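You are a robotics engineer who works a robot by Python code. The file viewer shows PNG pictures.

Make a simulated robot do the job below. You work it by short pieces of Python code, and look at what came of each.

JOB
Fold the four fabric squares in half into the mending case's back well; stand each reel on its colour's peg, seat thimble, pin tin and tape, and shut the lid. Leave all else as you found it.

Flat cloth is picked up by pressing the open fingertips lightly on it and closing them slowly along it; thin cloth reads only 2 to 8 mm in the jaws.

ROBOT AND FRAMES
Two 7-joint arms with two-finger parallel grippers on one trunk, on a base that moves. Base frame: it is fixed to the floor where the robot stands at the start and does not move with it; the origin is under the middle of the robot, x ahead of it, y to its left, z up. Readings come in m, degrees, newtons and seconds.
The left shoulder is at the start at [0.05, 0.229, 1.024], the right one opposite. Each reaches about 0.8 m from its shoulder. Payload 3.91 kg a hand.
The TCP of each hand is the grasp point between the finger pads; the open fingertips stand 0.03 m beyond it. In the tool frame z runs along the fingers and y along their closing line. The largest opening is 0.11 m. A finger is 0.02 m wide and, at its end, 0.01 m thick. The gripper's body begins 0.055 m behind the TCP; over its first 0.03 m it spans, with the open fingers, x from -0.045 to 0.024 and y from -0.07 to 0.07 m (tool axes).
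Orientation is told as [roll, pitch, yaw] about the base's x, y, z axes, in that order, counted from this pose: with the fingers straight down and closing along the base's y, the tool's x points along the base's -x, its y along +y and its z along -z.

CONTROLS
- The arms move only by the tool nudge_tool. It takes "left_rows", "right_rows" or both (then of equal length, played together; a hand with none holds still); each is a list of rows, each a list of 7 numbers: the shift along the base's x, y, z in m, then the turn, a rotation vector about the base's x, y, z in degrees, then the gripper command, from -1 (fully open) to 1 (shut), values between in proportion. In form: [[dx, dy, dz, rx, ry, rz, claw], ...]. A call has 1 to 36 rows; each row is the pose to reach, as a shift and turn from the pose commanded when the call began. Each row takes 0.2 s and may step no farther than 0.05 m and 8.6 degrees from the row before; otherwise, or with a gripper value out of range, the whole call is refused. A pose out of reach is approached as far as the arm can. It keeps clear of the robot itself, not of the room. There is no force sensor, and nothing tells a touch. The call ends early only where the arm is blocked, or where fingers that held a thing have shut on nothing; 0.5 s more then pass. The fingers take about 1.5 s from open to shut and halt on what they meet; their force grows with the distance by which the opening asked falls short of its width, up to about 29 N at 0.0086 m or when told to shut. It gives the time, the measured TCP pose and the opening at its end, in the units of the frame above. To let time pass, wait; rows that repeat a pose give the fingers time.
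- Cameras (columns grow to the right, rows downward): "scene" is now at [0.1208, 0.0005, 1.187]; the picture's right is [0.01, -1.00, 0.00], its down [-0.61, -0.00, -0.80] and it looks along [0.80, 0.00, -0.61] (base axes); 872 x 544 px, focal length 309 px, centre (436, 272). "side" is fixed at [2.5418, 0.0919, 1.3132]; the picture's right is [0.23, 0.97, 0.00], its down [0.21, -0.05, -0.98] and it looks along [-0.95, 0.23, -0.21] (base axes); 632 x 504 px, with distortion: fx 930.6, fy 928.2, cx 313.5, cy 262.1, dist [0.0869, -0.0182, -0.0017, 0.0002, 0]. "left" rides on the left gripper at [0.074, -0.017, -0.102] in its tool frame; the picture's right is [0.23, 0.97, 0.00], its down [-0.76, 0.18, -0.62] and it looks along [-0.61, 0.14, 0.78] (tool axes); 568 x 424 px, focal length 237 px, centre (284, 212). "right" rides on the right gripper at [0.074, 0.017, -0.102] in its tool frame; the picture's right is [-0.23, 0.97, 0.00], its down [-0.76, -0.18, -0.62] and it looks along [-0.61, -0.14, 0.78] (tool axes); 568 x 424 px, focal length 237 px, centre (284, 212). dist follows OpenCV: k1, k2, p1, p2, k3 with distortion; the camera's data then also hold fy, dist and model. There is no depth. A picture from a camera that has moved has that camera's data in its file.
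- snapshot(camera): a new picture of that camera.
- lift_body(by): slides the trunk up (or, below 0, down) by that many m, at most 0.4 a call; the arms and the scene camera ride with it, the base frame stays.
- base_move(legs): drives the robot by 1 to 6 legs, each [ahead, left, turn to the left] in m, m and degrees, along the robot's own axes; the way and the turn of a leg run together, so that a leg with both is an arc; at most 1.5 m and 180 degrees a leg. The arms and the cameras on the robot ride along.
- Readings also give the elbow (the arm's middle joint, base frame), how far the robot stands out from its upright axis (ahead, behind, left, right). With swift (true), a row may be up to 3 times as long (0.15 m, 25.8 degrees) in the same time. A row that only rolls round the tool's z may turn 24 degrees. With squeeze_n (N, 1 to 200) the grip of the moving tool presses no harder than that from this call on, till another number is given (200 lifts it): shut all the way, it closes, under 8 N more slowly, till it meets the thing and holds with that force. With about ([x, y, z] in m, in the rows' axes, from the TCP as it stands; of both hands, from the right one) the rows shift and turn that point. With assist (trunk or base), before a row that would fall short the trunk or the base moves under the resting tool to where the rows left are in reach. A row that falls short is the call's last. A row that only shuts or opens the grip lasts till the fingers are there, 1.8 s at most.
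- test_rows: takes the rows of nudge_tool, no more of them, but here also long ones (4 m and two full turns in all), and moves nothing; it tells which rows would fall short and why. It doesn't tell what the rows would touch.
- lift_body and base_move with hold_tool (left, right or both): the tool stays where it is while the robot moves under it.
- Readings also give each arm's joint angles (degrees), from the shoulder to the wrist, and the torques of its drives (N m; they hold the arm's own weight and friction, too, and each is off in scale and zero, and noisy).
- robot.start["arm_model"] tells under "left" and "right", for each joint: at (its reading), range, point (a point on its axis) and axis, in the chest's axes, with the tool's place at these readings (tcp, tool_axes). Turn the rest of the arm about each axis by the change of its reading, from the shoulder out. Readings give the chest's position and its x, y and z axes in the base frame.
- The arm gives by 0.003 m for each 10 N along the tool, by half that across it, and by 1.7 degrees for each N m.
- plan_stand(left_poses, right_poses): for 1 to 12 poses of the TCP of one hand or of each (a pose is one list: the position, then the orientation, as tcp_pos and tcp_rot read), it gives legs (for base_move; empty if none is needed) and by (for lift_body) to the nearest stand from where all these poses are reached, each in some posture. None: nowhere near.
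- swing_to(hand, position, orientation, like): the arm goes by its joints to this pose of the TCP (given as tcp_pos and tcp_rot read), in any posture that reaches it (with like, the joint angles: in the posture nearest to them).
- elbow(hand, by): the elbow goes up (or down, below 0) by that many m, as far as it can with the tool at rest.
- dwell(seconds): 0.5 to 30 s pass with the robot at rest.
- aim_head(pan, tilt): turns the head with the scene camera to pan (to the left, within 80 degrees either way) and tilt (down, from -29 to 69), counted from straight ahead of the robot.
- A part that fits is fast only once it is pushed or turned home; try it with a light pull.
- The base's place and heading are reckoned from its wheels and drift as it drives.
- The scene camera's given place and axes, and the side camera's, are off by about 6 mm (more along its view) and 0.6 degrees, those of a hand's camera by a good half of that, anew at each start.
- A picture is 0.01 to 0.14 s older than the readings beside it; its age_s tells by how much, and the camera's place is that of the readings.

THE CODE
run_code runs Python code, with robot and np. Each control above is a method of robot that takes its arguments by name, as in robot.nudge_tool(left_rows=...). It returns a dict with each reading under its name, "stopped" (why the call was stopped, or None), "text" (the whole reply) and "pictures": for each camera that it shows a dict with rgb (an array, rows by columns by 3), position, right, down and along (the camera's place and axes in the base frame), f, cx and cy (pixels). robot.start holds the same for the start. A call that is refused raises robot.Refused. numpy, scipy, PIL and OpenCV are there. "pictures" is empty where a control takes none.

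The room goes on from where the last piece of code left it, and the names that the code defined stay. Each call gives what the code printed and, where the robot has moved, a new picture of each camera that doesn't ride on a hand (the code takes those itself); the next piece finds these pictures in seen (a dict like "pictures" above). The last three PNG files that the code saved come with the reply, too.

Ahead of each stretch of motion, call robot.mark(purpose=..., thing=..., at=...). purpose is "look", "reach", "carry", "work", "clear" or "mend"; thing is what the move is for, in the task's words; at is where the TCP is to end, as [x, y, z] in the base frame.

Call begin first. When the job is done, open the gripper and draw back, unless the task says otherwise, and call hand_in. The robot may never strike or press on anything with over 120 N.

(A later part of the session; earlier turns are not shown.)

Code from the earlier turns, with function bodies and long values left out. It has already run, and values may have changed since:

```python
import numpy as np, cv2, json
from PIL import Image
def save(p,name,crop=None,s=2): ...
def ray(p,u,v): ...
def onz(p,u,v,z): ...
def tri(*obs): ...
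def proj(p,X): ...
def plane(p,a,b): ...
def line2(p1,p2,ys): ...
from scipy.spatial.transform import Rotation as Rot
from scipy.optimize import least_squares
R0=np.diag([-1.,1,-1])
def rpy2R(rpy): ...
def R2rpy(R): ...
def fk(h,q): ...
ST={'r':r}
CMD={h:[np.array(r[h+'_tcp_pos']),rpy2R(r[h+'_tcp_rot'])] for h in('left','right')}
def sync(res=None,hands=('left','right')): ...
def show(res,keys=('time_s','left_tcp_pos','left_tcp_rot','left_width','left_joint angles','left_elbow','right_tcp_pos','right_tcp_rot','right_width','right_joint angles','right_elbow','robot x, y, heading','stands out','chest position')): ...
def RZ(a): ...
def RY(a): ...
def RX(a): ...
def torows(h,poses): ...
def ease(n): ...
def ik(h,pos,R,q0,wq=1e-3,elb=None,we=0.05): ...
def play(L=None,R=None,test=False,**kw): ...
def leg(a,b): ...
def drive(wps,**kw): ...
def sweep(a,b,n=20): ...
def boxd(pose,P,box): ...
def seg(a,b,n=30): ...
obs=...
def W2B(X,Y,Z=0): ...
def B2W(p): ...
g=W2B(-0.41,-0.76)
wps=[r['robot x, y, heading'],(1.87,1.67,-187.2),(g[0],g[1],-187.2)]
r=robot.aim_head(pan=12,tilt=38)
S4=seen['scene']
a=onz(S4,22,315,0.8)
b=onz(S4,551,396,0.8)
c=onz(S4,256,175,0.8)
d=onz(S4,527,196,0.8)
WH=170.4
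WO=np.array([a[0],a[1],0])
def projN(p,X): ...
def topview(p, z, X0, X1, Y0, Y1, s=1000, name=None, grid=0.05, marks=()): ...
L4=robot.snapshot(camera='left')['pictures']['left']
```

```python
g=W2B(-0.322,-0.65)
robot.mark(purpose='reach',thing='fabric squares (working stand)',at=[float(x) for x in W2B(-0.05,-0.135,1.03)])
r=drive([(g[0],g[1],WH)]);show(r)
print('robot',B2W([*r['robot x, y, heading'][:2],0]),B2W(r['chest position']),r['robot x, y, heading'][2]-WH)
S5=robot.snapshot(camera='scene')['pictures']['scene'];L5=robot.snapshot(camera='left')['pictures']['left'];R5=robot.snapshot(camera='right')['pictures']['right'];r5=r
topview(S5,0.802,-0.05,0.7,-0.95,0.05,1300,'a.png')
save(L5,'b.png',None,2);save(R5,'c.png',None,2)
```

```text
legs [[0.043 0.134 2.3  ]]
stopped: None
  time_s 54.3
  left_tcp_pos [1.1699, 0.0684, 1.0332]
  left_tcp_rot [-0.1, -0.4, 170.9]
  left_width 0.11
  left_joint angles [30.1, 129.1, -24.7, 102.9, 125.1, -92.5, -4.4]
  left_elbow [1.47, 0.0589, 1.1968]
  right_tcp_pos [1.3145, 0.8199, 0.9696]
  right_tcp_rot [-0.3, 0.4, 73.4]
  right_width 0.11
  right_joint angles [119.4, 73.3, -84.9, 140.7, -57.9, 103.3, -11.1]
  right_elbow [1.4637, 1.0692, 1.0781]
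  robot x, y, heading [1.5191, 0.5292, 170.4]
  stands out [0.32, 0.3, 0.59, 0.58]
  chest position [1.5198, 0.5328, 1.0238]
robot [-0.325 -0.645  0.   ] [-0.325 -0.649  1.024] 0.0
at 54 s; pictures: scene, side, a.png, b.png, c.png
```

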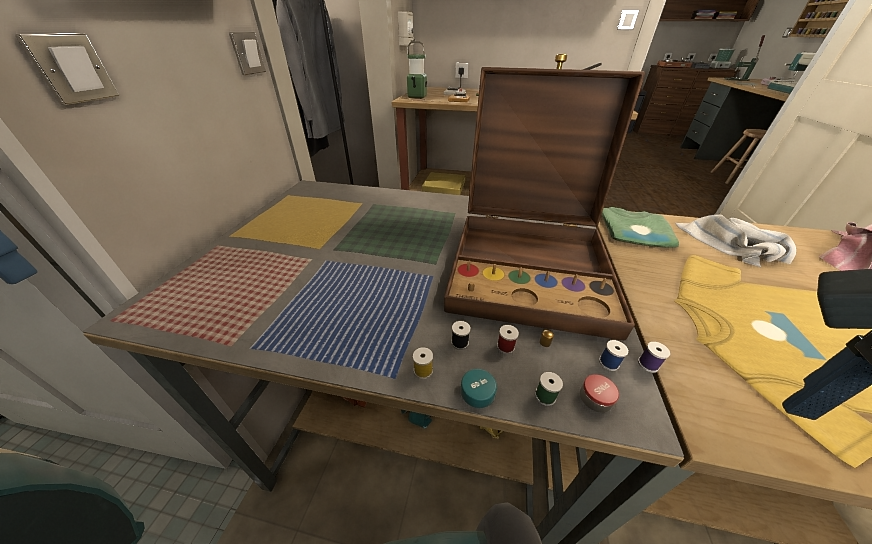

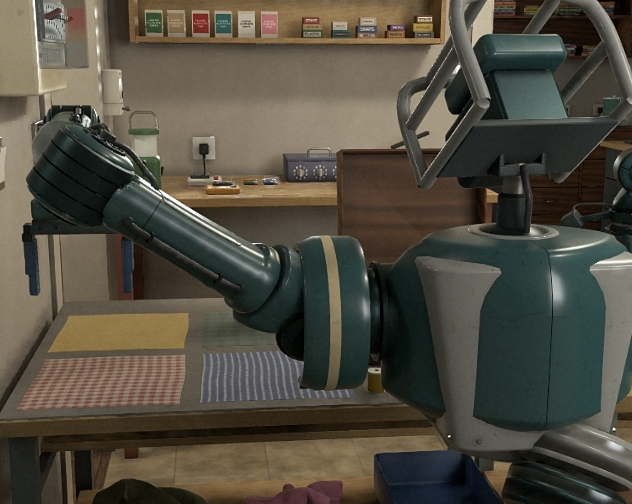

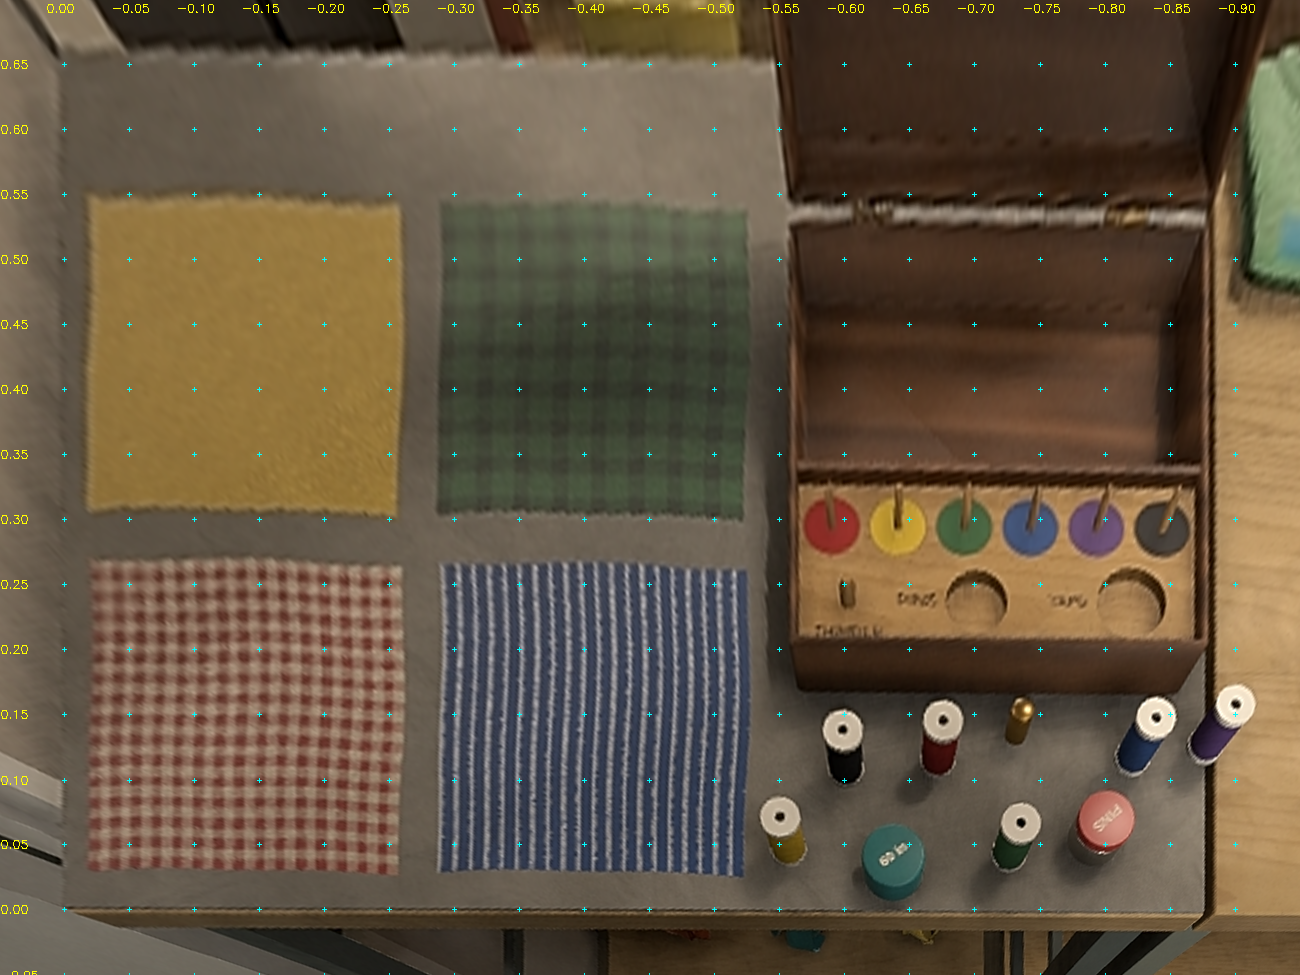

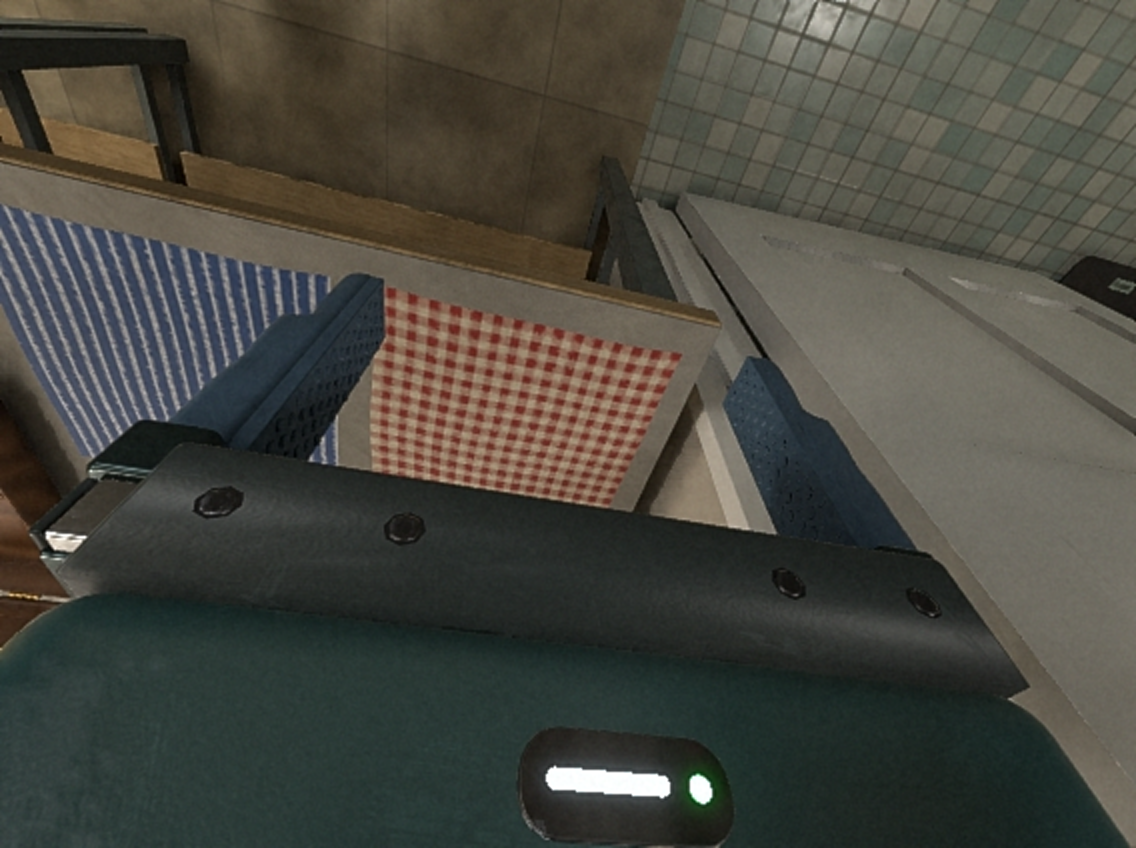

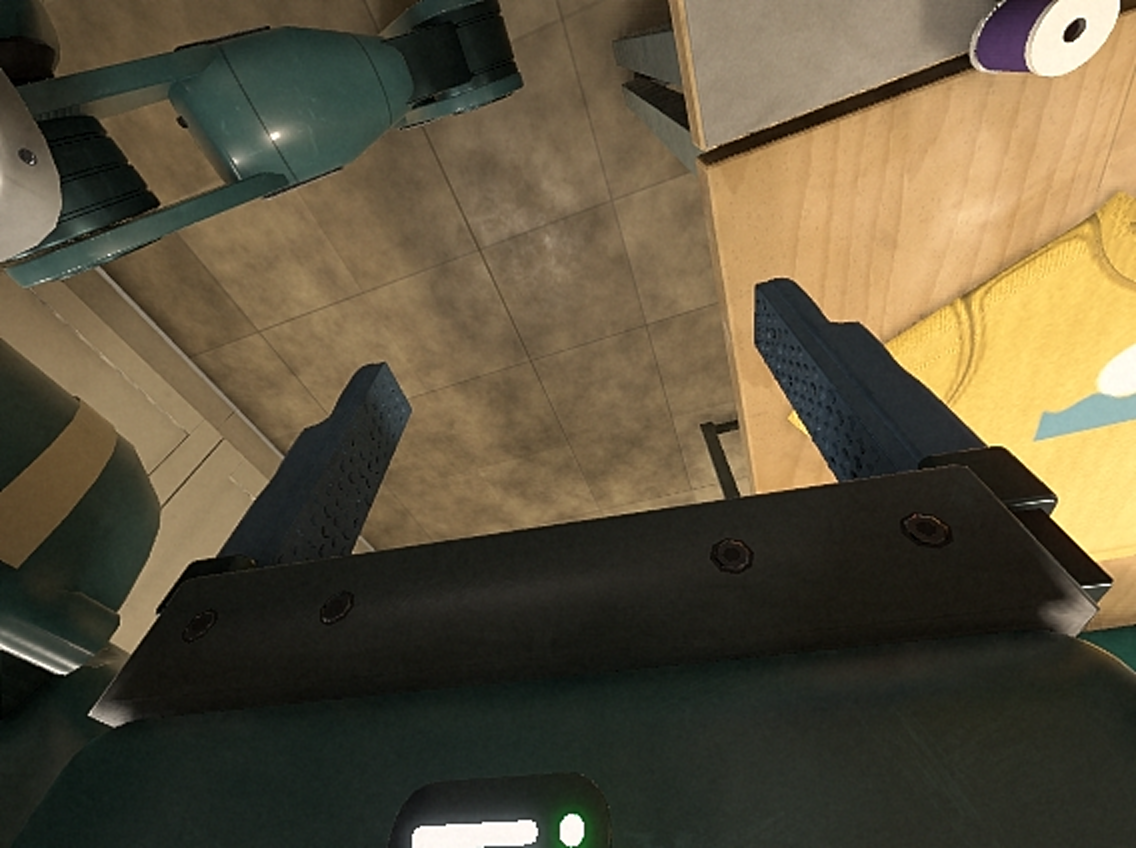

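```python
def toolpose(res,h): return np.array(res[h+'_tcp_pos']),rpy2R(res[h+'_tcp_rot'])
def overlay(p,pts,crop,s,name,col=(255,0,255)):
    x0,y0,x1,y1=crop
    im=cv2.resize(np.ascontiguousarray(p['rgb'][y0:y1,x0:x1]),None,fx=s,fy=s,interpolation=cv2.INTER_CUBIC)
    if gam[0]!=1: im=(255*(im/255.)**gam[0]).astype(np.uint8)
    for X in pts:
        u,v=proj(p,X);cv2.circle(im,(int(round((u-x0)*s)),int(round((v-y0)*s))),2,col,-1)
    Image.fromarray(im).save(name)
gam=[0.7]
def tips(res,h,w=None):
    t,Q=toolpose(res,h);w=res[h+'_width'] if w is None else w
    return [t+Q@np.array([x,s*(w/2+d),0.03]) for s in(-1,1) for x in(-0.01,0.01) for d in(0,0.01)]
overlay(L5,tips(r5,'left'),(150,120,420,230),5,'a.png')
overlay(R5,tips(r5,'right'),(150,120,420,230),5,'b.png')
overlay(S5,tips(r5,'right'),(752,320,872,440),6,'c.png')
for h,p in(('left',L5),('right',R5)):
    t,Q=toolpose(r5,h);print(Q.T@(p['position']-t),Q.T@p['right'],Q.T@p['down'],Q.T@p['along'])
    print([proj(p,X).round(1) for X in tips(r5,h)])
```

```text
[ 0.075 -0.017 -0.101] [ 0.227  0.974 -0.   ] [-0.761  0.178 -0.623] [-0.607  0.142  0.782]
[array([193.9, 173.6]), array([177.3, 170.4]), array([193.8, 143.8]), array([175.7, 139.9]), array([357.1, 205.5]), array([370.4, 208.1]), array([370. , 181.2]), array([384.3, 184.3])]
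[ 0.073  0.017 -0.103] [-0.227  0.974 -0.   ] [-0.762 -0.178 -0.622] [-0.606 -0.141  0.783]
[array([210.7, 202.4]), array([197.4, 205.1]), array([197.8, 178. ]), array([183.6, 181. ]), array([373.5, 170.3]), array([390. , 167.1]), array([373.5, 140.2]), array([391.5, 136.4])]
at 54 s; pictures: a.png, b.png, c.png
```

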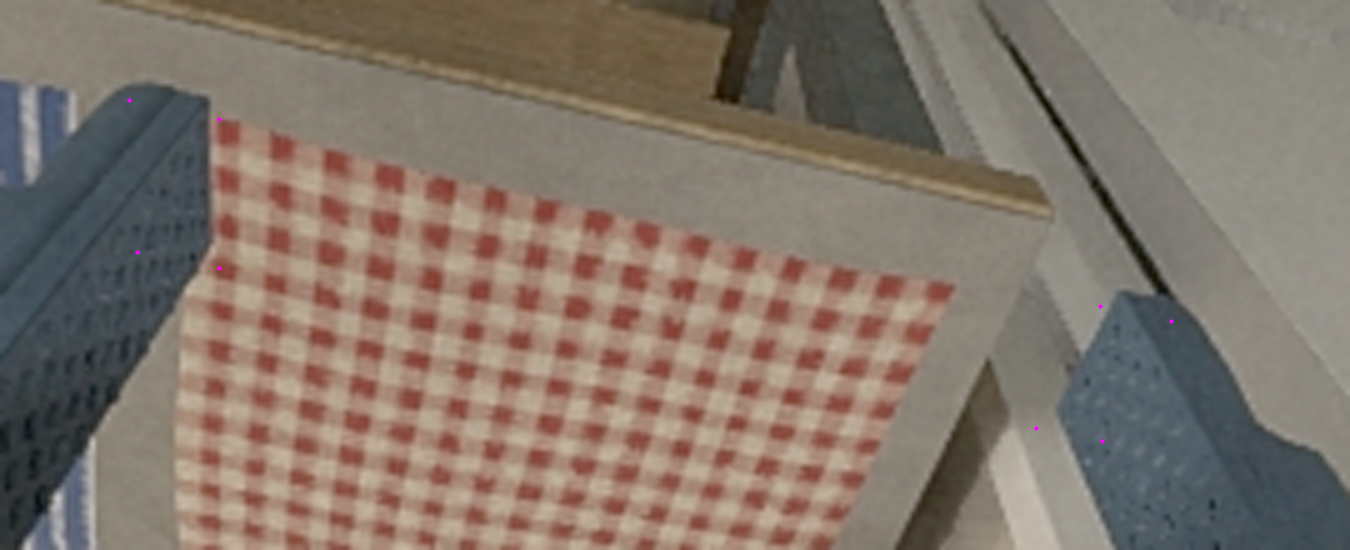

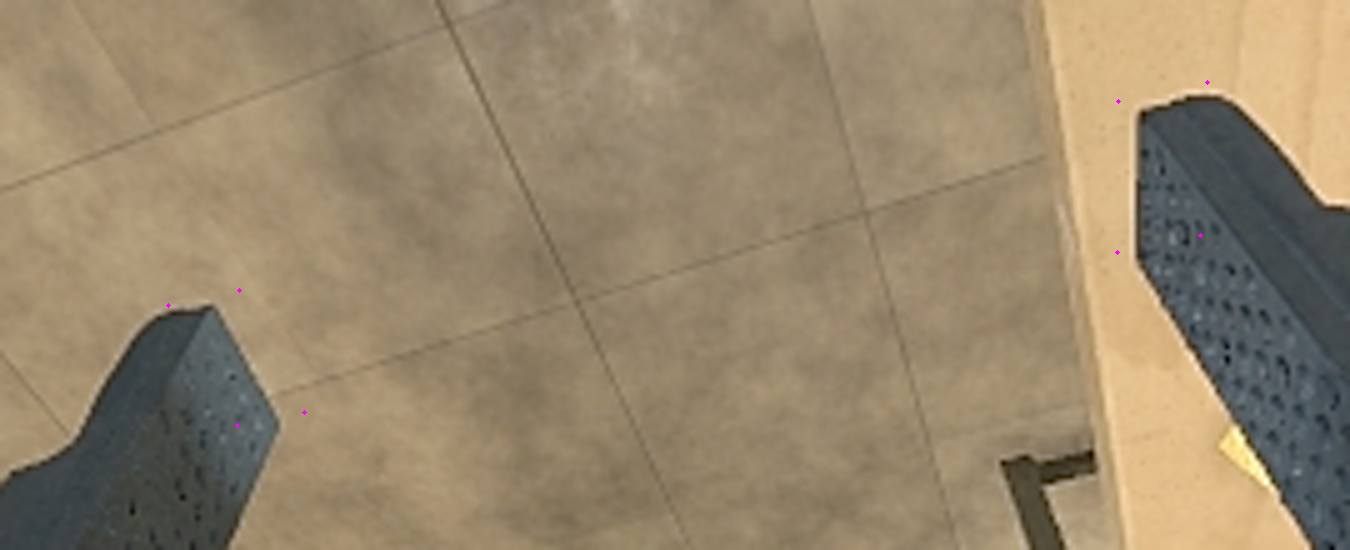

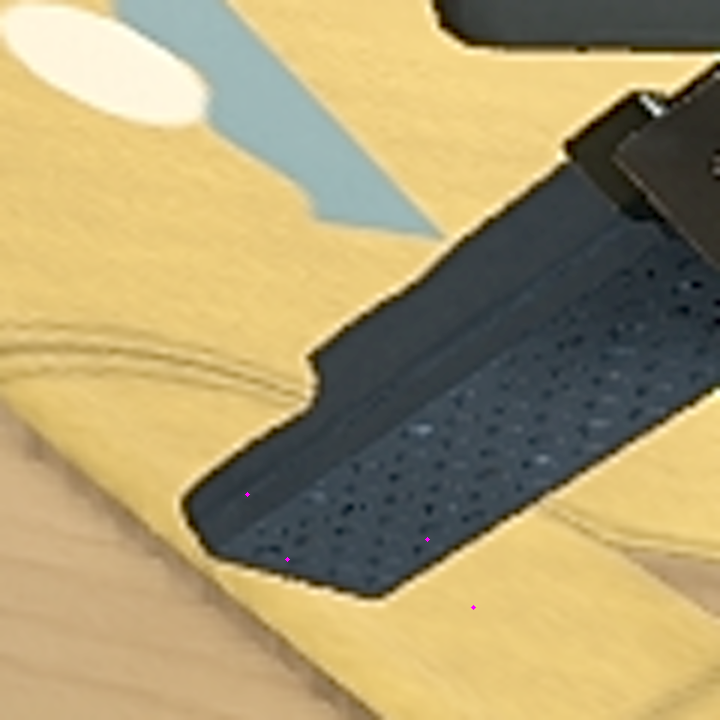

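```python
from scipy.interpolate import PchipInterpolator
def Rw(yaw,tilt=0,roll=0): return RZ(WH)@RY(-tilt)@RX(roll)@RZ(yaw)@R0
def G(w): return 1-2*w/0.11
# state vector: X,Y,Z (TCP, table frame), yaw, tilt, roll, claw
def topose(v): return (W2B(*v[:3]),Rw(*v[3:6]),v[6])
def spline(wps,n,ts=None,e=True):
    wps=np.array(wps,float)
    if ts is None:
        d=np.maximum(np.linalg.norm(np.diff(wps[:,:3],axis=0),axis=1)/0.03,np.abs(np.diff(wps[:,3:6],axis=0)).max(1)/7)+1e-3
        ts=np.r_[0,np.cumsum(d)]
    ts=np.array(ts,float);ts=ts/ts[-1]
    s=ease(n) if e else np.arange(1,n+1)/n
    if len(wps)==2: return [wps[0]+(wps[1]-wps[0])*k for k in s]
    return list(PchipInterpolator(ts,wps,axis=0)(s))
CUR={'left':np.array([*B2W(r['left_tcp_pos']),0.5,0,0,-1]),'right':np.array([*B2W(r['right_tcp_pos']),-97,0,0,-1])}
def go(L=None,R=None,test=False,**kw):
    res=play(None if L is None else [topose(v) for v in L],None if R is None else [topose(v) for v in R],test=test,**kw)
    if not test:
        if L is not None: CUR['left']=np.array(L[-1],float)
        if R is not None: CUR['right']=np.array(R[-1],float)
    return res
def steps(h,V):
    P=[CMD[h]]+[topose(v)[:2] for v in V]
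    return round(max(np.linalg.norm(a[0]-b[0]) for a,b in zip(P,P[1:])),4),round(max(np.degrees(np.linalg.norm(Rot.from_matrix(b[1]@a[1].T).as_rotvec())) for a,b in zip(P,P[1:])),2)
def chest(res): return np.array(res['chest position']),np.array(res['chest axes']).T
def simq(h,V,every=4,q=None):
    res=ST['r'];c,C=chest(res);q=res[h+'_joint angles'] if q is None else q
    for i,v in enumerate(V):
        p_,Q,_=topose(v);q,e,a,el=ik(h,C.T@(p_-c),C.T@Q,q)
        if i%every==every-1 or i==len(V)-1: print(h[0],i,q.round(0),round(e,4),'elbow',B2W(c+C@el))
    return q
def wst(res=None):
    res=res or ST['r']
    for h in('left','right'):
        print(h,'W',B2W(res[h+'_tcp_pos']).round(4),'err mm',(1000*(B2W(res[h+'_tcp_pos'])-CUR[h][:3])).round(1),'w',res[h+'_width'],'elbow',B2W(res[h+'_elbow']),'\n   q',res[h+'_joint angles'],'tau',res[h+'_joint torques'])
    print('t',res['time_s'],'chest',B2W(res['chest position']).round(4),res['stopped'])
np.set_printoptions(precision=4)
gw=G(0.06)
Lp=spline([CUR['left'],[0.10,-0.28,0.93,-65,0,0,gw],[0.15,-0.323,0.872,-90,0,0,gw]],27,ts=[0,0.65,1])
Rp=spline([CUR['right'],[0.06,-0.66,0.955,-200,0,0,-0.4],[0.14,-0.51,0.915,-255,0,0,gw],[0.15,-0.493,0.872,-270,0,0,gw]],27,ts=[0,103,158,173])
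print(steps('left',Lp),steps('right',Rp))
go(Lp,Rp,test=True);simq('left',Lp);simq('right',Rp)
```

```text
(np.float64(0.0162), np.float64(4.43)) (np.float64(0.0268), np.float64(8.01))
every row is in reach
l 3 [ 23. 125. -17. 105. 124. -91.  -9.] 0.0 elbow [-0.3268 -0.1631  1.1913]
l 7 [ 10. 122.  -4. 107. 122. -87. -16.] 0.0 elbow [-0.283  -0.1559  1.1879]
l 11 [ -8. 124.   9. 106. 122. -81. -27.] 0.0 elbow [-0.2316 -0.1635  1.1941]
l 15 [-23. 128.  18. 103. 123. -74. -40.] 0.0 elbow [-0.1824 -0.1788  1.1968]
l 19 [-33. 132.  24. 100. 122. -70. -51.] 0.0 elbow [-0.1431 -0.1938  1.1914]
l 23 [-41. 135.  28.  98. 122. -67. -59.] 0.0 elbow [-0.1161 -0.2053  1.1828]
l 26 [-44. 136.  29.  96. 122. -65. -63.] 0.0 elbow [-0.1041 -0.2106  1.1772]
r 3 [120.  63. -88. 137. -60.  99.  12.] 0.0 elbow [-0.1351 -1.1437  1.1033]
r 7 [120.  48. -93. 129. -62.  93.  42.] 0.0 elbow [-0.0824 -1.0957  1.1339]
r 11 [121.  32. -98. 117. -63.  86.  74.] 0.0 elbow [-0.0379 -1.0251  1.1612]
r 15 [ 121.   15. -103.   99.  -61.   82.  102.] 0.0 elbow [-0.0105 -0.9405  1.1754]
r 19 [ 118.   -4. -107.   74.  -58.   81.  124.] 0.0 elbow [ 0.001  -0.8379  1.1621]
r 23 [ 113.  -17. -111.   53.  -56.   82.  142.] 0.0 elbow [-0.0036 -0.768   1.1296]
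r 26 [ 108.  -21. -115.   48.  -56.   80.  152.] 0.0 elbow [-0.0037 -0.7479  1.1042]
at 54 s; pictures: scene, side
```

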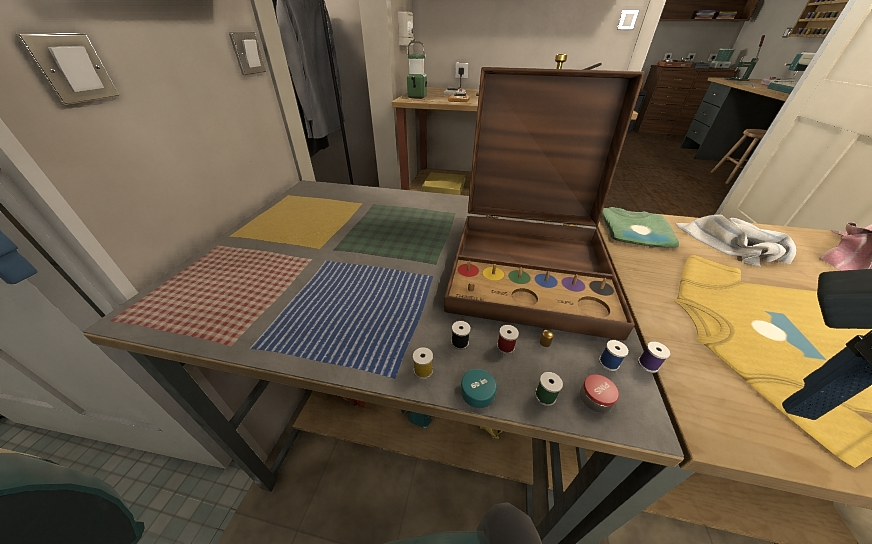

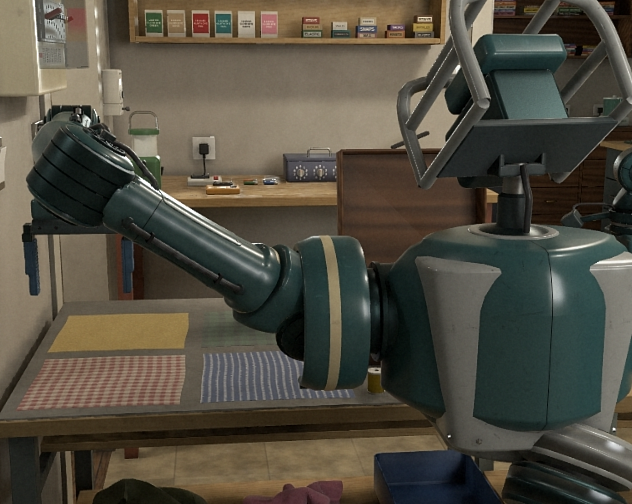

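```python
c,C=chest(r)
vL=np.array([0.14,-0.318,0.92,-90,0,0,-1])
p_,Q,_=topose(vL)
for q0 in([100,40,-90,95,110,-85,-65],[90,45,-80,95,100,-90,-65]):
    qL,e,a,el=ik('left',C.T@(p_-c),C.T@Q,q0);print(qL.round(0),e,B2W(c+C@el))
qs=np.array(r['left_joint angles'])
for s in np.linspace(0,1,9):
    x,Q_,pts=fk('left',qs+(qL-qs)*s);print(round(s,2),B2W(c+C@x).round(3),'toolz',(RZ(-WH)@C@Q_[:,2]).round(2),'elbow',B2W(c+C@pts[3]).round(3),'wrist',B2W(c+C@pts[5]).round(3))
# well poses
def tipv(X,Y,Z,yaw,tilt,g): return np.array([X-0.03*np.sin(np.radians(tilt)),Y,Z+0.03*np.cos(np.radians(tilt)),yaw,tilt,0,g])
pathL=spline([[0.15,-0.318,0.832,-90,0,0,1],[0.17,-0.33,1.0,-90,10,0,1],tipv(0.38,-0.618,0.98,-90,45,1),tipv(0.445,-0.618,0.91,-90,48,1),tipv(0.345,-0.618,0.815,-90,20,1)],30)
pathR=[v+np.array([0,-0.18,0,-180,0,0,0]) for v in pathL]
simq('left',pathL,3,q=qL);simq('right',pathR,3,q=[108,-21,-115,48,-56,80,152]);
```

```text
[106.  61. -95.  97.  99. -97. -54.] 1.5050092216021452e-06 [-0.1119 -0.1591  1.0683]
[  96.   60.  -82.   97.   94. -103.  -53.] 1.2075659185411648e-06 [-0.1067 -0.1594  1.0434]
0.0 [-0.057 -0.133  1.033] toolz [ 0.01 -0.   -1.  ] elbow [-0.355 -0.174  1.197] wrist [-0.058 -0.132  1.223]
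0.12 [-0.054 -0.124  0.995] toolz [ 0.03 -0.1  -0.99] elbow [-0.354 -0.147  1.151] wrist [-0.059 -0.104  1.184]
0.25 [-0.039 -0.128  0.958] toolz [ 0.03 -0.19 -0.98] elbow [-0.341 -0.128  1.107] wrist [-0.044 -0.093  1.145]
0.38 [-0.015 -0.145  0.927] toolz [ 0.02 -0.24 -0.97] elbow [-0.315 -0.115  1.069] wrist [-0.018 -0.099  1.111]
0.5 [ 0.016 -0.171  0.905] toolz [-0.01 -0.27 -0.96] elbow [-0.279 -0.109  1.039] wrist [ 0.017 -0.12   1.088]
0.62 [ 0.05  -0.205  0.893] toolz [-0.03 -0.26 -0.96] elbow [-0.237 -0.111  1.021] wrist [ 0.055 -0.155  1.077]
0.75 [ 0.083 -0.242  0.893] toolz [-0.04 -0.21 -0.98] elbow [-0.191 -0.121  1.016] wrist [ 0.091 -0.202  1.078]
0.88 [ 0.114 -0.281  0.902] toolz [-0.04 -0.12 -0.99] elbow [-0.147 -0.137  1.023] wrist [ 0.121 -0.257  1.09 ]
1.0 [ 0.14  -0.318  0.92 ] toolz [ 0.  0. -1.] elbow [-0.107 -0.159  1.043] wrist [ 0.14  -0.318  1.11 ]
l 2 [ 93.  60. -83.  97.  91. -98. -54.] 0.0 elbow [-0.1056 -0.1596  1.0355]
l 5 [ 101.   58.  -80.   93.   93. -104.  -54.] 0.0 elbow [-0.0972 -0.1678  1.0608]
l 8 [ 103.   56.  -78.   93.   91. -103.  -53.] 0.0 elbow [-0.0905 -0.1743  1.0709]
l 11 [102.  48. -79.  94.  85. -95. -45.] 0.0 elbow [-0.0592 -0.2023  1.0748]
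l 14 [102.  32. -81.  88.  73. -87. -35.] 0.0 elbow [-0.0072 -0.2737  1.0819]
l 17 [101.  15. -85.  71.  63. -78. -32.] 0.0 elbow [ 0.0237 -0.3599  1.0837]
l 20 [ 99.   5. -86.  52.  59. -68. -38.] 0.0 elbow [ 0.0315 -0.4117  1.0725]
l 23 [ 92.  -2. -88.  37.  57. -57. -42.] 0.0 elbow [ 0.034  -0.4477  1.0354]
l 26 [ 89.  -1. -87.  39.  63. -65. -45.] 0.0 elbow [ 0.0346 -0.4429  1.0218]
l 29 [ 88.   2. -84.  44.  71. -77. -46.] 0.0 elbow [ 0.0351 -0.4301  1.0126]
r 2 [ 112.  -19. -114.   51.  -56.   80.  153.] 0.0 elbow [-0.0053 -0.7572  1.1221]
r 5 [ 119.  -19. -111.   47.  -55.   85.  151.] 0.0 elbow [-0.0198 -0.7584  1.1561]
r 8 [ 122.  -17. -111.   49.  -57.   84.  151.] 0.0 elbow [-0.0254 -0.768   1.1738]
r 11 [ 126.   -5. -115.   66.  -64.   74.  154.] 0.0 elbow [-0.0214 -0.8333  1.1987]
r 14 [ 129.   11. -122.   79.  -76.   61.  153.] 0.0 elbow [-0.0281 -0.9179  1.2089]
r 17 [ 127.   20. -128.   79.  -86.   51.  149.] 0.0 elbow [-0.0307 -0.9681  1.194 ]
r 20 [ 120.   17. -128.   66.  -88.   45.  143.] 0.0 elbow [-0.0078 -0.9549  1.1634]
r 23 [ 109.   13. -129.   54.  -90.   38.  142.] 0.0 elbow [ 0.0188 -0.9299  1.1125]
r 26 [ 107.   14. -127.   55.  -82.   46.  135.] 0.0 elbow [ 0.0213 -0.9362  1.0995]
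r 29 [ 106.   16. -124.   59.  -74.   58.  130.] 0.0 elbow [ 0.0197 -0.9475  1.096 ]
at 54 s; pictures: none, as the robot has not moved
```

```python
def fl(x): return [float(a) for a in x]
robot.mark(purpose='reach',thing='blue fabric square',at=fl(W2B(0.15,-0.318,0.872)))
p_,Q,_=topose(vL)
r=robot.swing_to(hand='left',position=fl(p_),orientation=fl(R2rpy(Q)),like=[102,60,-89,97,97,-100,-54]);ST['r']=r
CMD['left']=[p_,Q];CUR['left']=vL.copy();wst()
Lp=spline([CUR['left'],[0.15,-0.318,0.872,-90,0,0,gw]],27)
Rp=spline([CUR['right'],[0.06,-0.66,0.955,-200,0,0,-0.4],[0.14,-0.515,0.915,-255,0,0,gw],[0.15,-0.498,0.872,-270,0,0,gw]],27,ts=[0,103,158,173])
t=go(Lp,Rp,test=True)
if 'every row' in t['text'] and r['stopped'] is None:
    r=go(Lp,Rp);wst()
def snap(c): return robot.snapshot(camera=c)['pictures'][c]
L6,R6,S6,r6=snap('left'),snap('right'),snap('scene'),r
save(L6,'a.png');save(R6,'b.png')
```

```text
left W [ 0.14   -0.318   0.9202] err mm [-0.  -0.   0.2] w 0.11 elbow [-0.1097 -0.1593  1.0581] 
   q [102.1, 60.5, -90.1, 96.5, 97.0, -99.7, -53.4] tau [14.18, -3.38, 8.86, -0.48, -0.13, 0.12, 0.09]
right W [-0.0746 -0.8972  0.9699] err mm [-0.2  0.4  0.3] w 0.11 elbow [-0.1803 -1.168   1.0792] 
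   q [120.7, 73.2, -85.9, 140.4, -57.5, 103.3, -11.3] tau [4.46, -4.86, 2.44, -3.76, -0.25, -0.08, -0.01]
t 57.3 chest [-0.3247 -0.648   1.0217] None
every row is in reach
left W [ 0.1505 -0.3168  0.8721] err mm [0.5 1.2 0.1] w 0.0609 elbow [-0.1054 -0.1595  1.0421] 
   q [96.2, 60.2, -91.5, 95.7, 93.4, -93.6, -54.6] tau [14.65, -2.56, 8.88, -0.19, -0.12, 0.04, 0.06]
right W [ 0.1506 -0.4979  0.8716] err mm [ 0.6  0.1 -0.4] w 0.0609 elbow [-0.0011 -0.7522  1.1051] 
   q [108.3, -20.2, -114.9, 49.0, -56.0, 79.8, 152.1] tau [11.28, 2.54, 2.36, -3.52, -0.23, -0.07, -0.08]
t 63.0 chest [-0.3243 -0.6483  1.0239] None
at 63 s; pictures: scene, side, a.png, b.png
```

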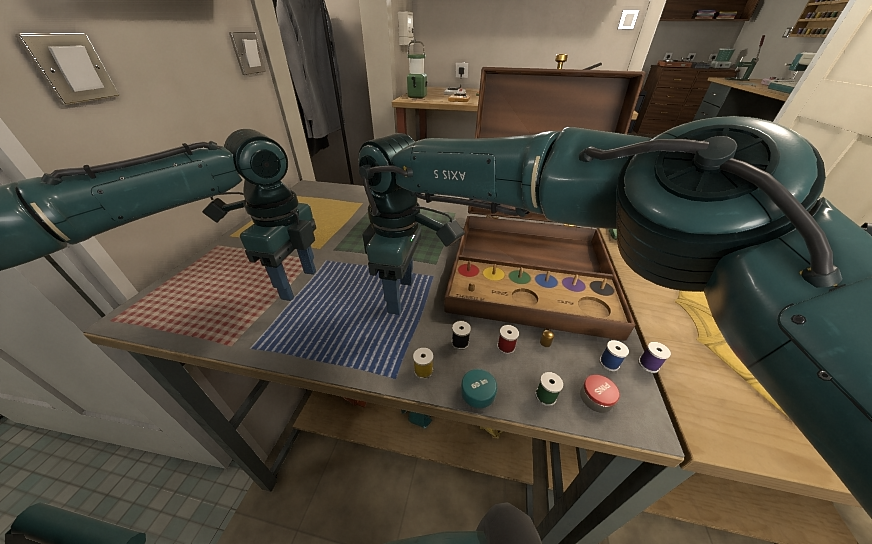

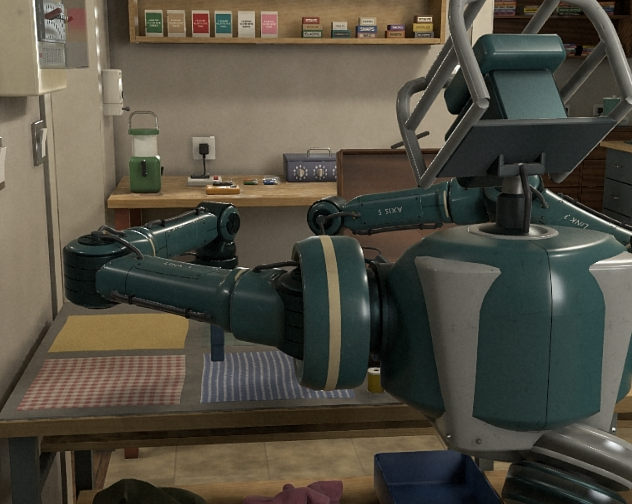

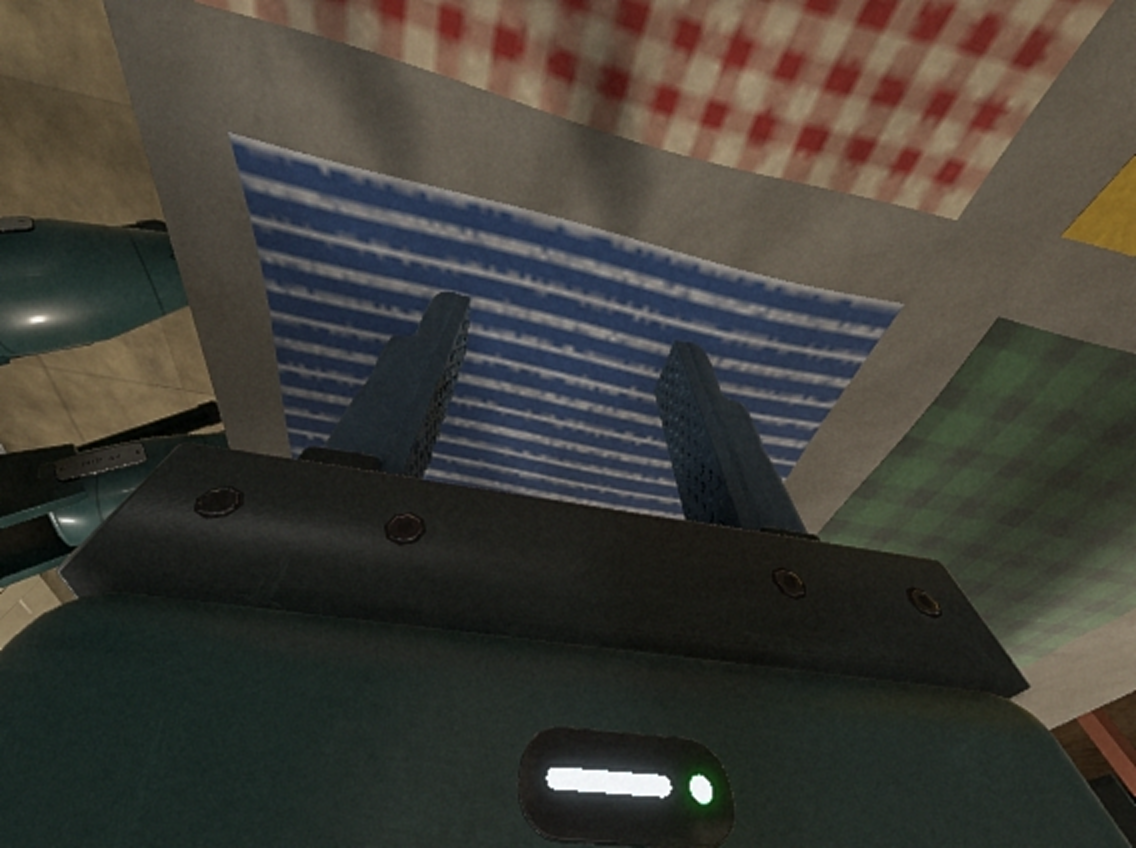

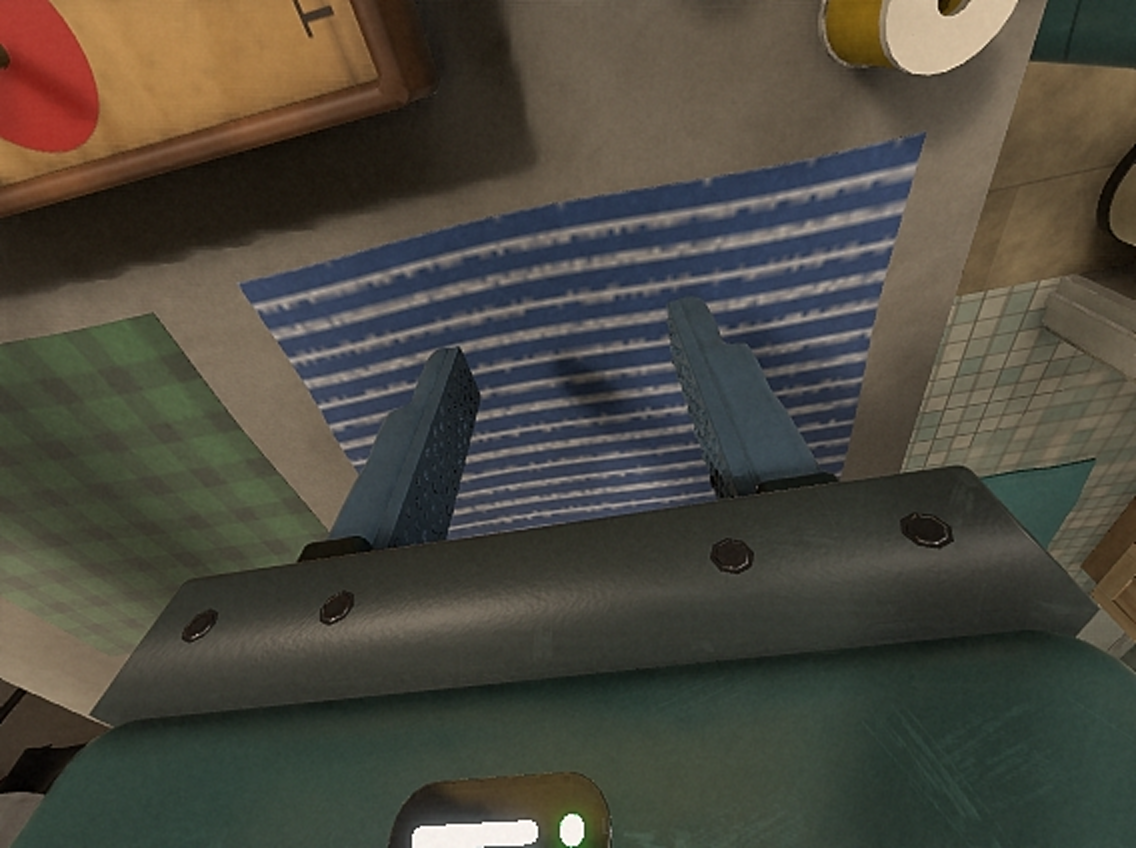

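```python
overlay(L6,tips(r6,'left'),(200,130,380,220),7,'a.png')
overlay(R6,tips(r6,'right'),(200,130,380,220),7,'b.png')
for z in(0.797,0.802,0.807):
    a,b=B2W(onz(L6,114,65.5,z)),B2W(onz(L6,452,152.5,z));c_,d=B2W(onz(R6,463,66,z)),B2W(onz(R6,120,142.5,z))
    print(z,'L',a,b,(a+b)/2,np.linalg.norm(a-b).round(4),'\n   R',c_,d,(c_+d)/2,np.linalg.norm(c_-d).round(4))
for h,p,rr in(('left',L6,r6),('right',R6,r6),('left',L5,r5),('right',R5,r5)):
    t,Q=toolpose(rr,h);print(Q.T@(p['position']-t),Q.T@p['right'],Q.T@p['down'],Q.T@p['along'])
overlay(S6,tips(r6,'left')+tips(r6,'right'),(260,250,430,330),8,'c.png')
```

```text
0.797 L [ 0.0318 -0.2876  0.797 ] [ 0.2802 -0.291   0.797 ] [ 0.156  -0.2893  0.797 ] 0.2484 
   R [ 0.0256 -0.5254  0.797 ] [ 0.2732 -0.5304  0.797 ] [ 0.1494 -0.5279  0.797 ] 0.2477
0.802 L [ 0.0347 -0.2863  0.802 ] [ 0.276  -0.2897  0.802 ] [ 0.1554 -0.288   0.802 ] 0.2414 
   R [ 0.0286 -0.5267  0.802 ] [ 0.2693 -0.5316  0.802 ] [ 0.1489 -0.5291  0.802 ] 0.2407
0.807 L [ 0.0375 -0.285   0.807 ] [ 0.2718 -0.2883  0.807 ] [ 0.1547 -0.2867  0.807 ] 0.2343 
   R [ 0.0316 -0.528   0.807 ] [ 0.2654 -0.5327  0.807 ] [ 0.1485 -0.5304  0.807 ] 0.2338
[ 0.0741 -0.0182 -0.1012] [ 0.2259  0.9741 -0.0004] [-0.7618  0.1764 -0.6233] [-0.6072  0.1411  0.7819]
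[ 0.0743  0.0176 -0.1031] [-0.228   0.9736  0.0002] [-0.7615 -0.1782 -0.6232] [-0.6067 -0.1424  0.7821]
[ 0.0748 -0.0168 -0.1013] [ 0.2274  0.9738 -0.0002] [-0.7614  0.1777 -0.6233] [-0.6069  0.1419  0.7819]
[ 0.0732  0.0166 -0.1031] [-0.227   0.9738 -0.0005] [-0.7623 -0.178  -0.6223] [-0.6061 -0.1408  0.7828]
at 63 s; pictures: a.png, b.png, c.png
```

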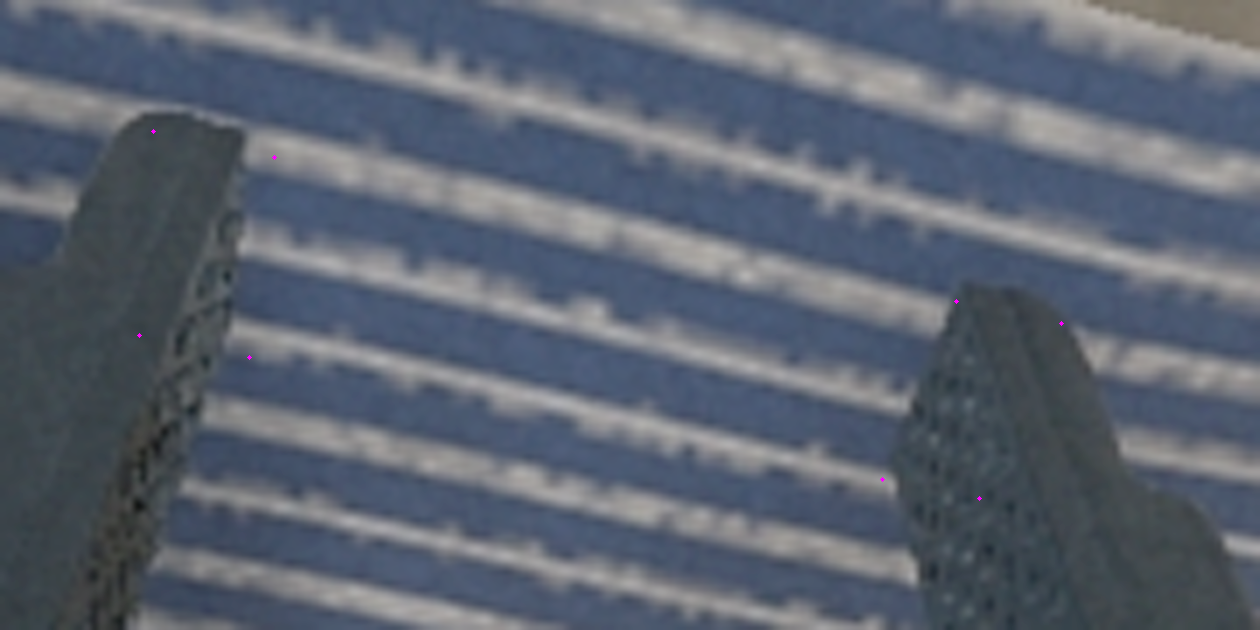

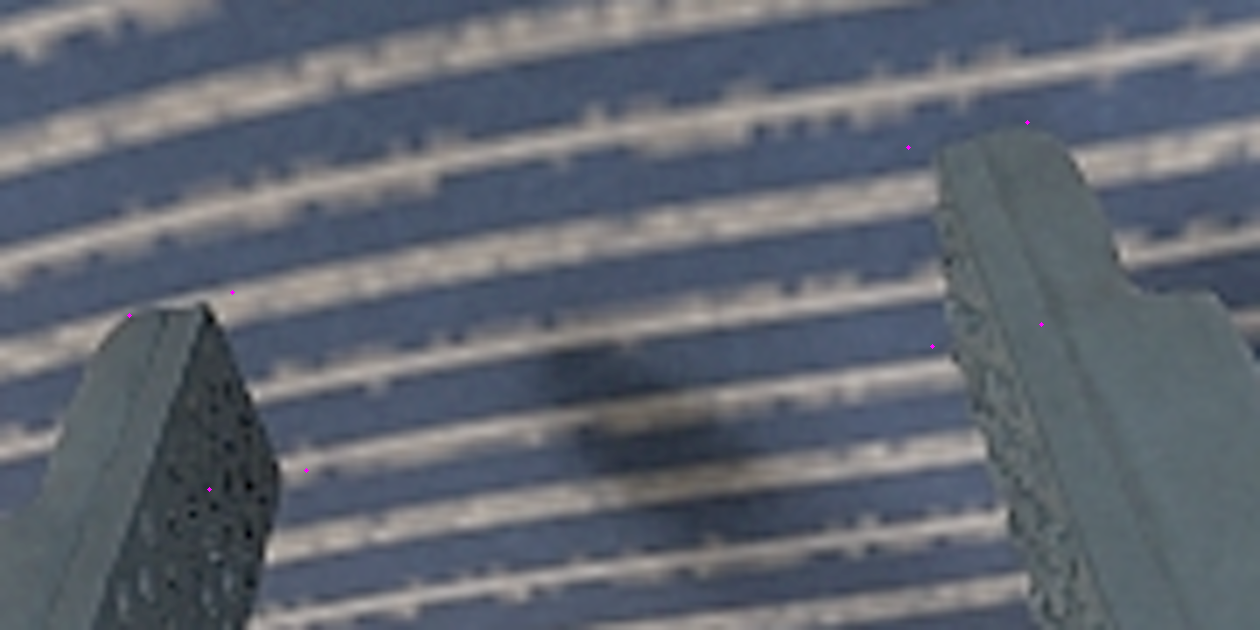

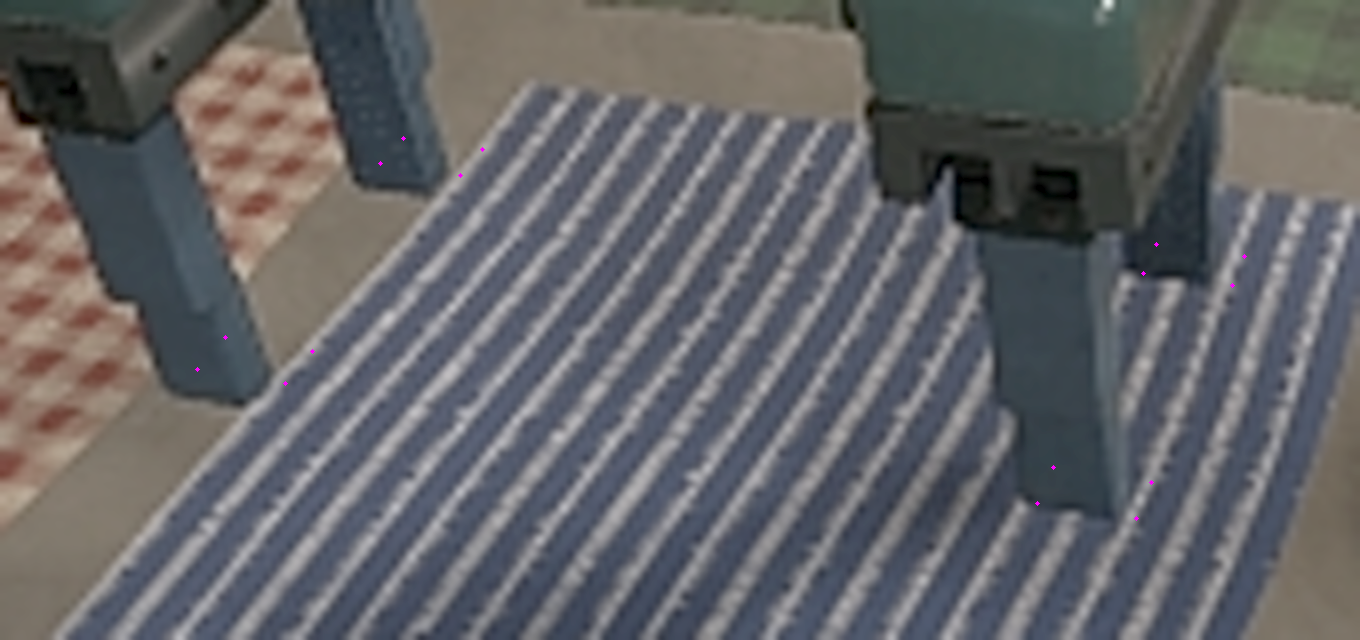

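```python
NOM={}
for h,lst in(('left',[(L5,r5),(L6,r6)]),('right',[(R5,r5),(R6,r6)])):
    ps=[];Rs=[]
    for p,rr in lst:
        t,Q=toolpose(rr,h);ps.append(Q.T@(p['position']-t));Rs.append(Q.T@np.array([p['right'],p['down'],p['along']]).T)
    NOM[h]=(np.mean(ps,0),Rot.from_matrix(Rs).mean().as_matrix())
TO={'left':[(0.11,-1,.01,191.8,139.6),(0.11,-1,-.01,192.2,168.8),(0.11,1,.01,374.6,178.4),(0.11,1,-.01,361.6,202.0),(0.0609,-1,.01,235.1,148.9),(0.0609,1,.01,337.4,170.6),(0.0609,1,-.01,327.6,196.9)],
'right':[(0.11,-1,.01,192.6,181.2),(0.11,-1,-.01,205.8,205.0),(0.11,1,.01,377.8,142.8),(0.11,1,-.01,377.4,172.0),(0.0609,-1,.01,229.1,173.1),(0.0609,-1,-.01,240.3,198.3),(0.0609,1,.01,333.7,152.1)]}
def pj(cp,cR,X,f=237.3,cx=284,cy=212):
    y=cR.T@(X-cp);return np.array([cx+f*y[0]/y[2],cy+f*y[1]/y[2]])
def fres(x):
    e=[]
    for i,h in enumerate(('left','right')):
        dp,dr=x[6*i:6*i+3],x[6*i+3:6*i+6];cp,cR=NOM[h]
        cp2=cp+cR@dp;cR2=cR@Rot.from_rotvec(dr).as_matrix()
        for w,s,xx,u,v in TO[h]: e+=list((pj(cp2,cR2,np.array([xx*x[13],s*(w+x[12])/2,0.03]))-[u,v])/0.4)
        e+=list(dp/0.0025)+list(dr/np.radians(0.3))
    return e+[x[12]/0.005,(x[13]-1)/0.05]
s=least_squares(fres,np.r_[np.zeros(13),1]);print(s.x,np.abs(s.fun).max())
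CORR={'left':s.x[0:6],'right':s.x[6:12],'scene':np.zeros(6)}
def fix(p,c):
    cR=np.array([p['right'],p['down'],p['along']]).T;cR=Rot.from_matrix(cR).as_matrix();k=CORR[c];q=dict(p)
    q['position']=np.array(p['position'])+cR@k[:3];R2=cR@Rot.from_rotvec(k[3:]).as_matrix()
    q['right'],q['down'],q['along']=R2.T;return q
l,rr=fix(L6,'left'),fix(R6,'right')
for z in(0.797,0.802,0.807):
    a,b=B2W(onz(l,114,65.5,z)),B2W(onz(l,452,152.5,z));c_,d=B2W(onz(rr,463,66,z)),B2W(onz(rr,120,142.5,z))
    print(z,'L',a,b,(a+b)/2,np.linalg.norm(a-b).round(4),'\n   R',c_,d,(c_+d)/2,np.linalg.norm(c_-d).round(4))
X,e=tri((fix(L4,'left'),264,174),(l,114,65.5));print(B2W(X),e)
X,e=tri((fix(L5,'left'),164.5,138),(l,114,65.5));print(B2W(X),e)
```

```text
[ 0.0001  0.0019  0.0014  0.0002 -0.0019 -0.0002  0.0004 -0.002   0.0041 -0.0013  0.0003 -0.0049  0.0029  0.9649] 2.8256852119809395
0.797 L [ 0.032  -0.2898  0.797 ] [ 0.2805 -0.2935  0.797 ] [ 0.1562 -0.2916  0.797 ] 0.2485 
   R [ 0.0286 -0.5259  0.797 ] [ 0.2702 -0.5296  0.797 ] [ 0.1494 -0.5277  0.797 ] 0.2416
0.802 L [ 0.0349 -0.2886  0.802 ] [ 0.2763 -0.2921  0.802 ] [ 0.1556 -0.2903  0.802 ] 0.2415 
   R [ 0.0316 -0.5272  0.802 ] [ 0.2663 -0.5308  0.802 ] [ 0.1489 -0.529   0.802 ] 0.2347
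0.807 L [ 0.0377 -0.2873  0.807 ] [ 0.2721 -0.2907  0.807 ] [ 0.1549 -0.289   0.807 ] 0.2344 
   R [ 0.0346 -0.5284  0.807 ] [ 0.2623 -0.532   0.807 ] [ 0.1485 -0.5302  0.807 ] 0.2277
[ 0.0371 -0.2868  0.8061] [0.0008, 0.0008]
[ 0.037  -0.2867  0.8052] [0.001, 0.001]
at 63 s; pictures: none, as the robot has not moved
```

```python
def jac(h,res):
    q=np.array(res[h+'_joint angles']);x,Q,_=fk(h,q);J=[]
    for i in range(7):
        d=q.copy();d[i]+=0.01;J.append((fk(h,d)[0]-x)/np.radians(0.01))
    c,C=chest(res);return RZ(-WH)@C@np.array(J).T
def force(h,res,ref):
    J=jac(h,res);dt=np.array(res[h+'_joint torques'])-np.array(ref[h+'_joint torques'])
    return -np.linalg.lstsq(J.T[:4],dt[:4],rcond=None)[0], -(J[2,:4]@dt[:4])/(J[2,:4]@J[2,:4])
robot.mark(purpose='reach',thing='blue fabric square',at=fl(W2B(0.1555,-0.319,0.833)))
r=go(spline([CUR['left'],[0.1555,-0.319,0.838,-90,0,0,gw]],5),spline([CUR['right'],[0.149,-0.499,0.834,-270,0,0,gw]],5));wst();rA=r
r=go(spline([CUR['left'],[0.1555,-0.319,0.833,-90,0,0,gw]],2),spline([CUR['right'],[0.149,-0.499,0.829,-270,0,0,gw]],2));wst()
for h in('left','right'): print(h,force(h,rA,r6),force(h,r,rA))
save(snap('left'),'a.png',(100,40,480,280),3);save(snap('right'),'b.png',(100,40,480,280),3)
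```

```text
left W [ 0.1557 -0.3186  0.8381] err mm [0.2 0.4 0.1] w 0.0609 elbow [-0.101  -0.1619  1.0298] 
   q [92.3, 59.4, -92.4, 94.9, 91.1, -89.5, -54.9] tau [15.1, -2.09, 8.93, 0.18, -0.12, 0.02, 0.05]
right W [ 0.1493 -0.499   0.8339] err mm [ 0.3  0.  -0.1] w 0.0609 elbow [ 0.0031 -0.7529  1.089 ] 
   q [104.9, -20.1, -117.1, 50.8, -57.8, 75.8, 153.5] tau [11.0, 1.64, 2.41, -3.57, -0.15, 0.0, -0.02]
t 64.5 chest [-0.3244 -0.6484  1.0239] None
left W [ 0.156  -0.3187  0.833 ] err mm [0.5 0.3 0. ] w 0.0581 elbow [-0.101  -0.1617  1.028 ] 
   q [91.8, 59.4, -92.5, 94.9, 90.7, -88.9, -54.8] tau [15.61, -1.08, 8.53, 0.09, -0.1, -0.02, 0.06]
right W [ 0.1489 -0.4986  0.8294] err mm [-0.1  0.4  0.4] w 0.0609 elbow [ 0.0039 -0.7525  1.0859] 
   q [104.4, -20.3, -117.4, 50.7, -58.0, 75.3, 153.5] tau [11.18, 1.63, 2.43, -3.71, -0.16, 0.07, -0.01]
t 65.6 chest [-0.3244 -0.6483  1.0239] None
left (array([ 3.1054, -0.459 , -2.2049]), np.float64(-0.713521214860928)) (array([ 2.6279, -1.9611, -1.7724]), np.float64(-0.3075726568154412))
right (array([-1.1059, -2.7279,  1.5043]), np.float64(0.7434512721261513)) (array([-0.377 , -0.3479, -0.1746]), np.float64(-0.402466296549663))
at 66 s; pictures: scene, side, a.png, b.png
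```

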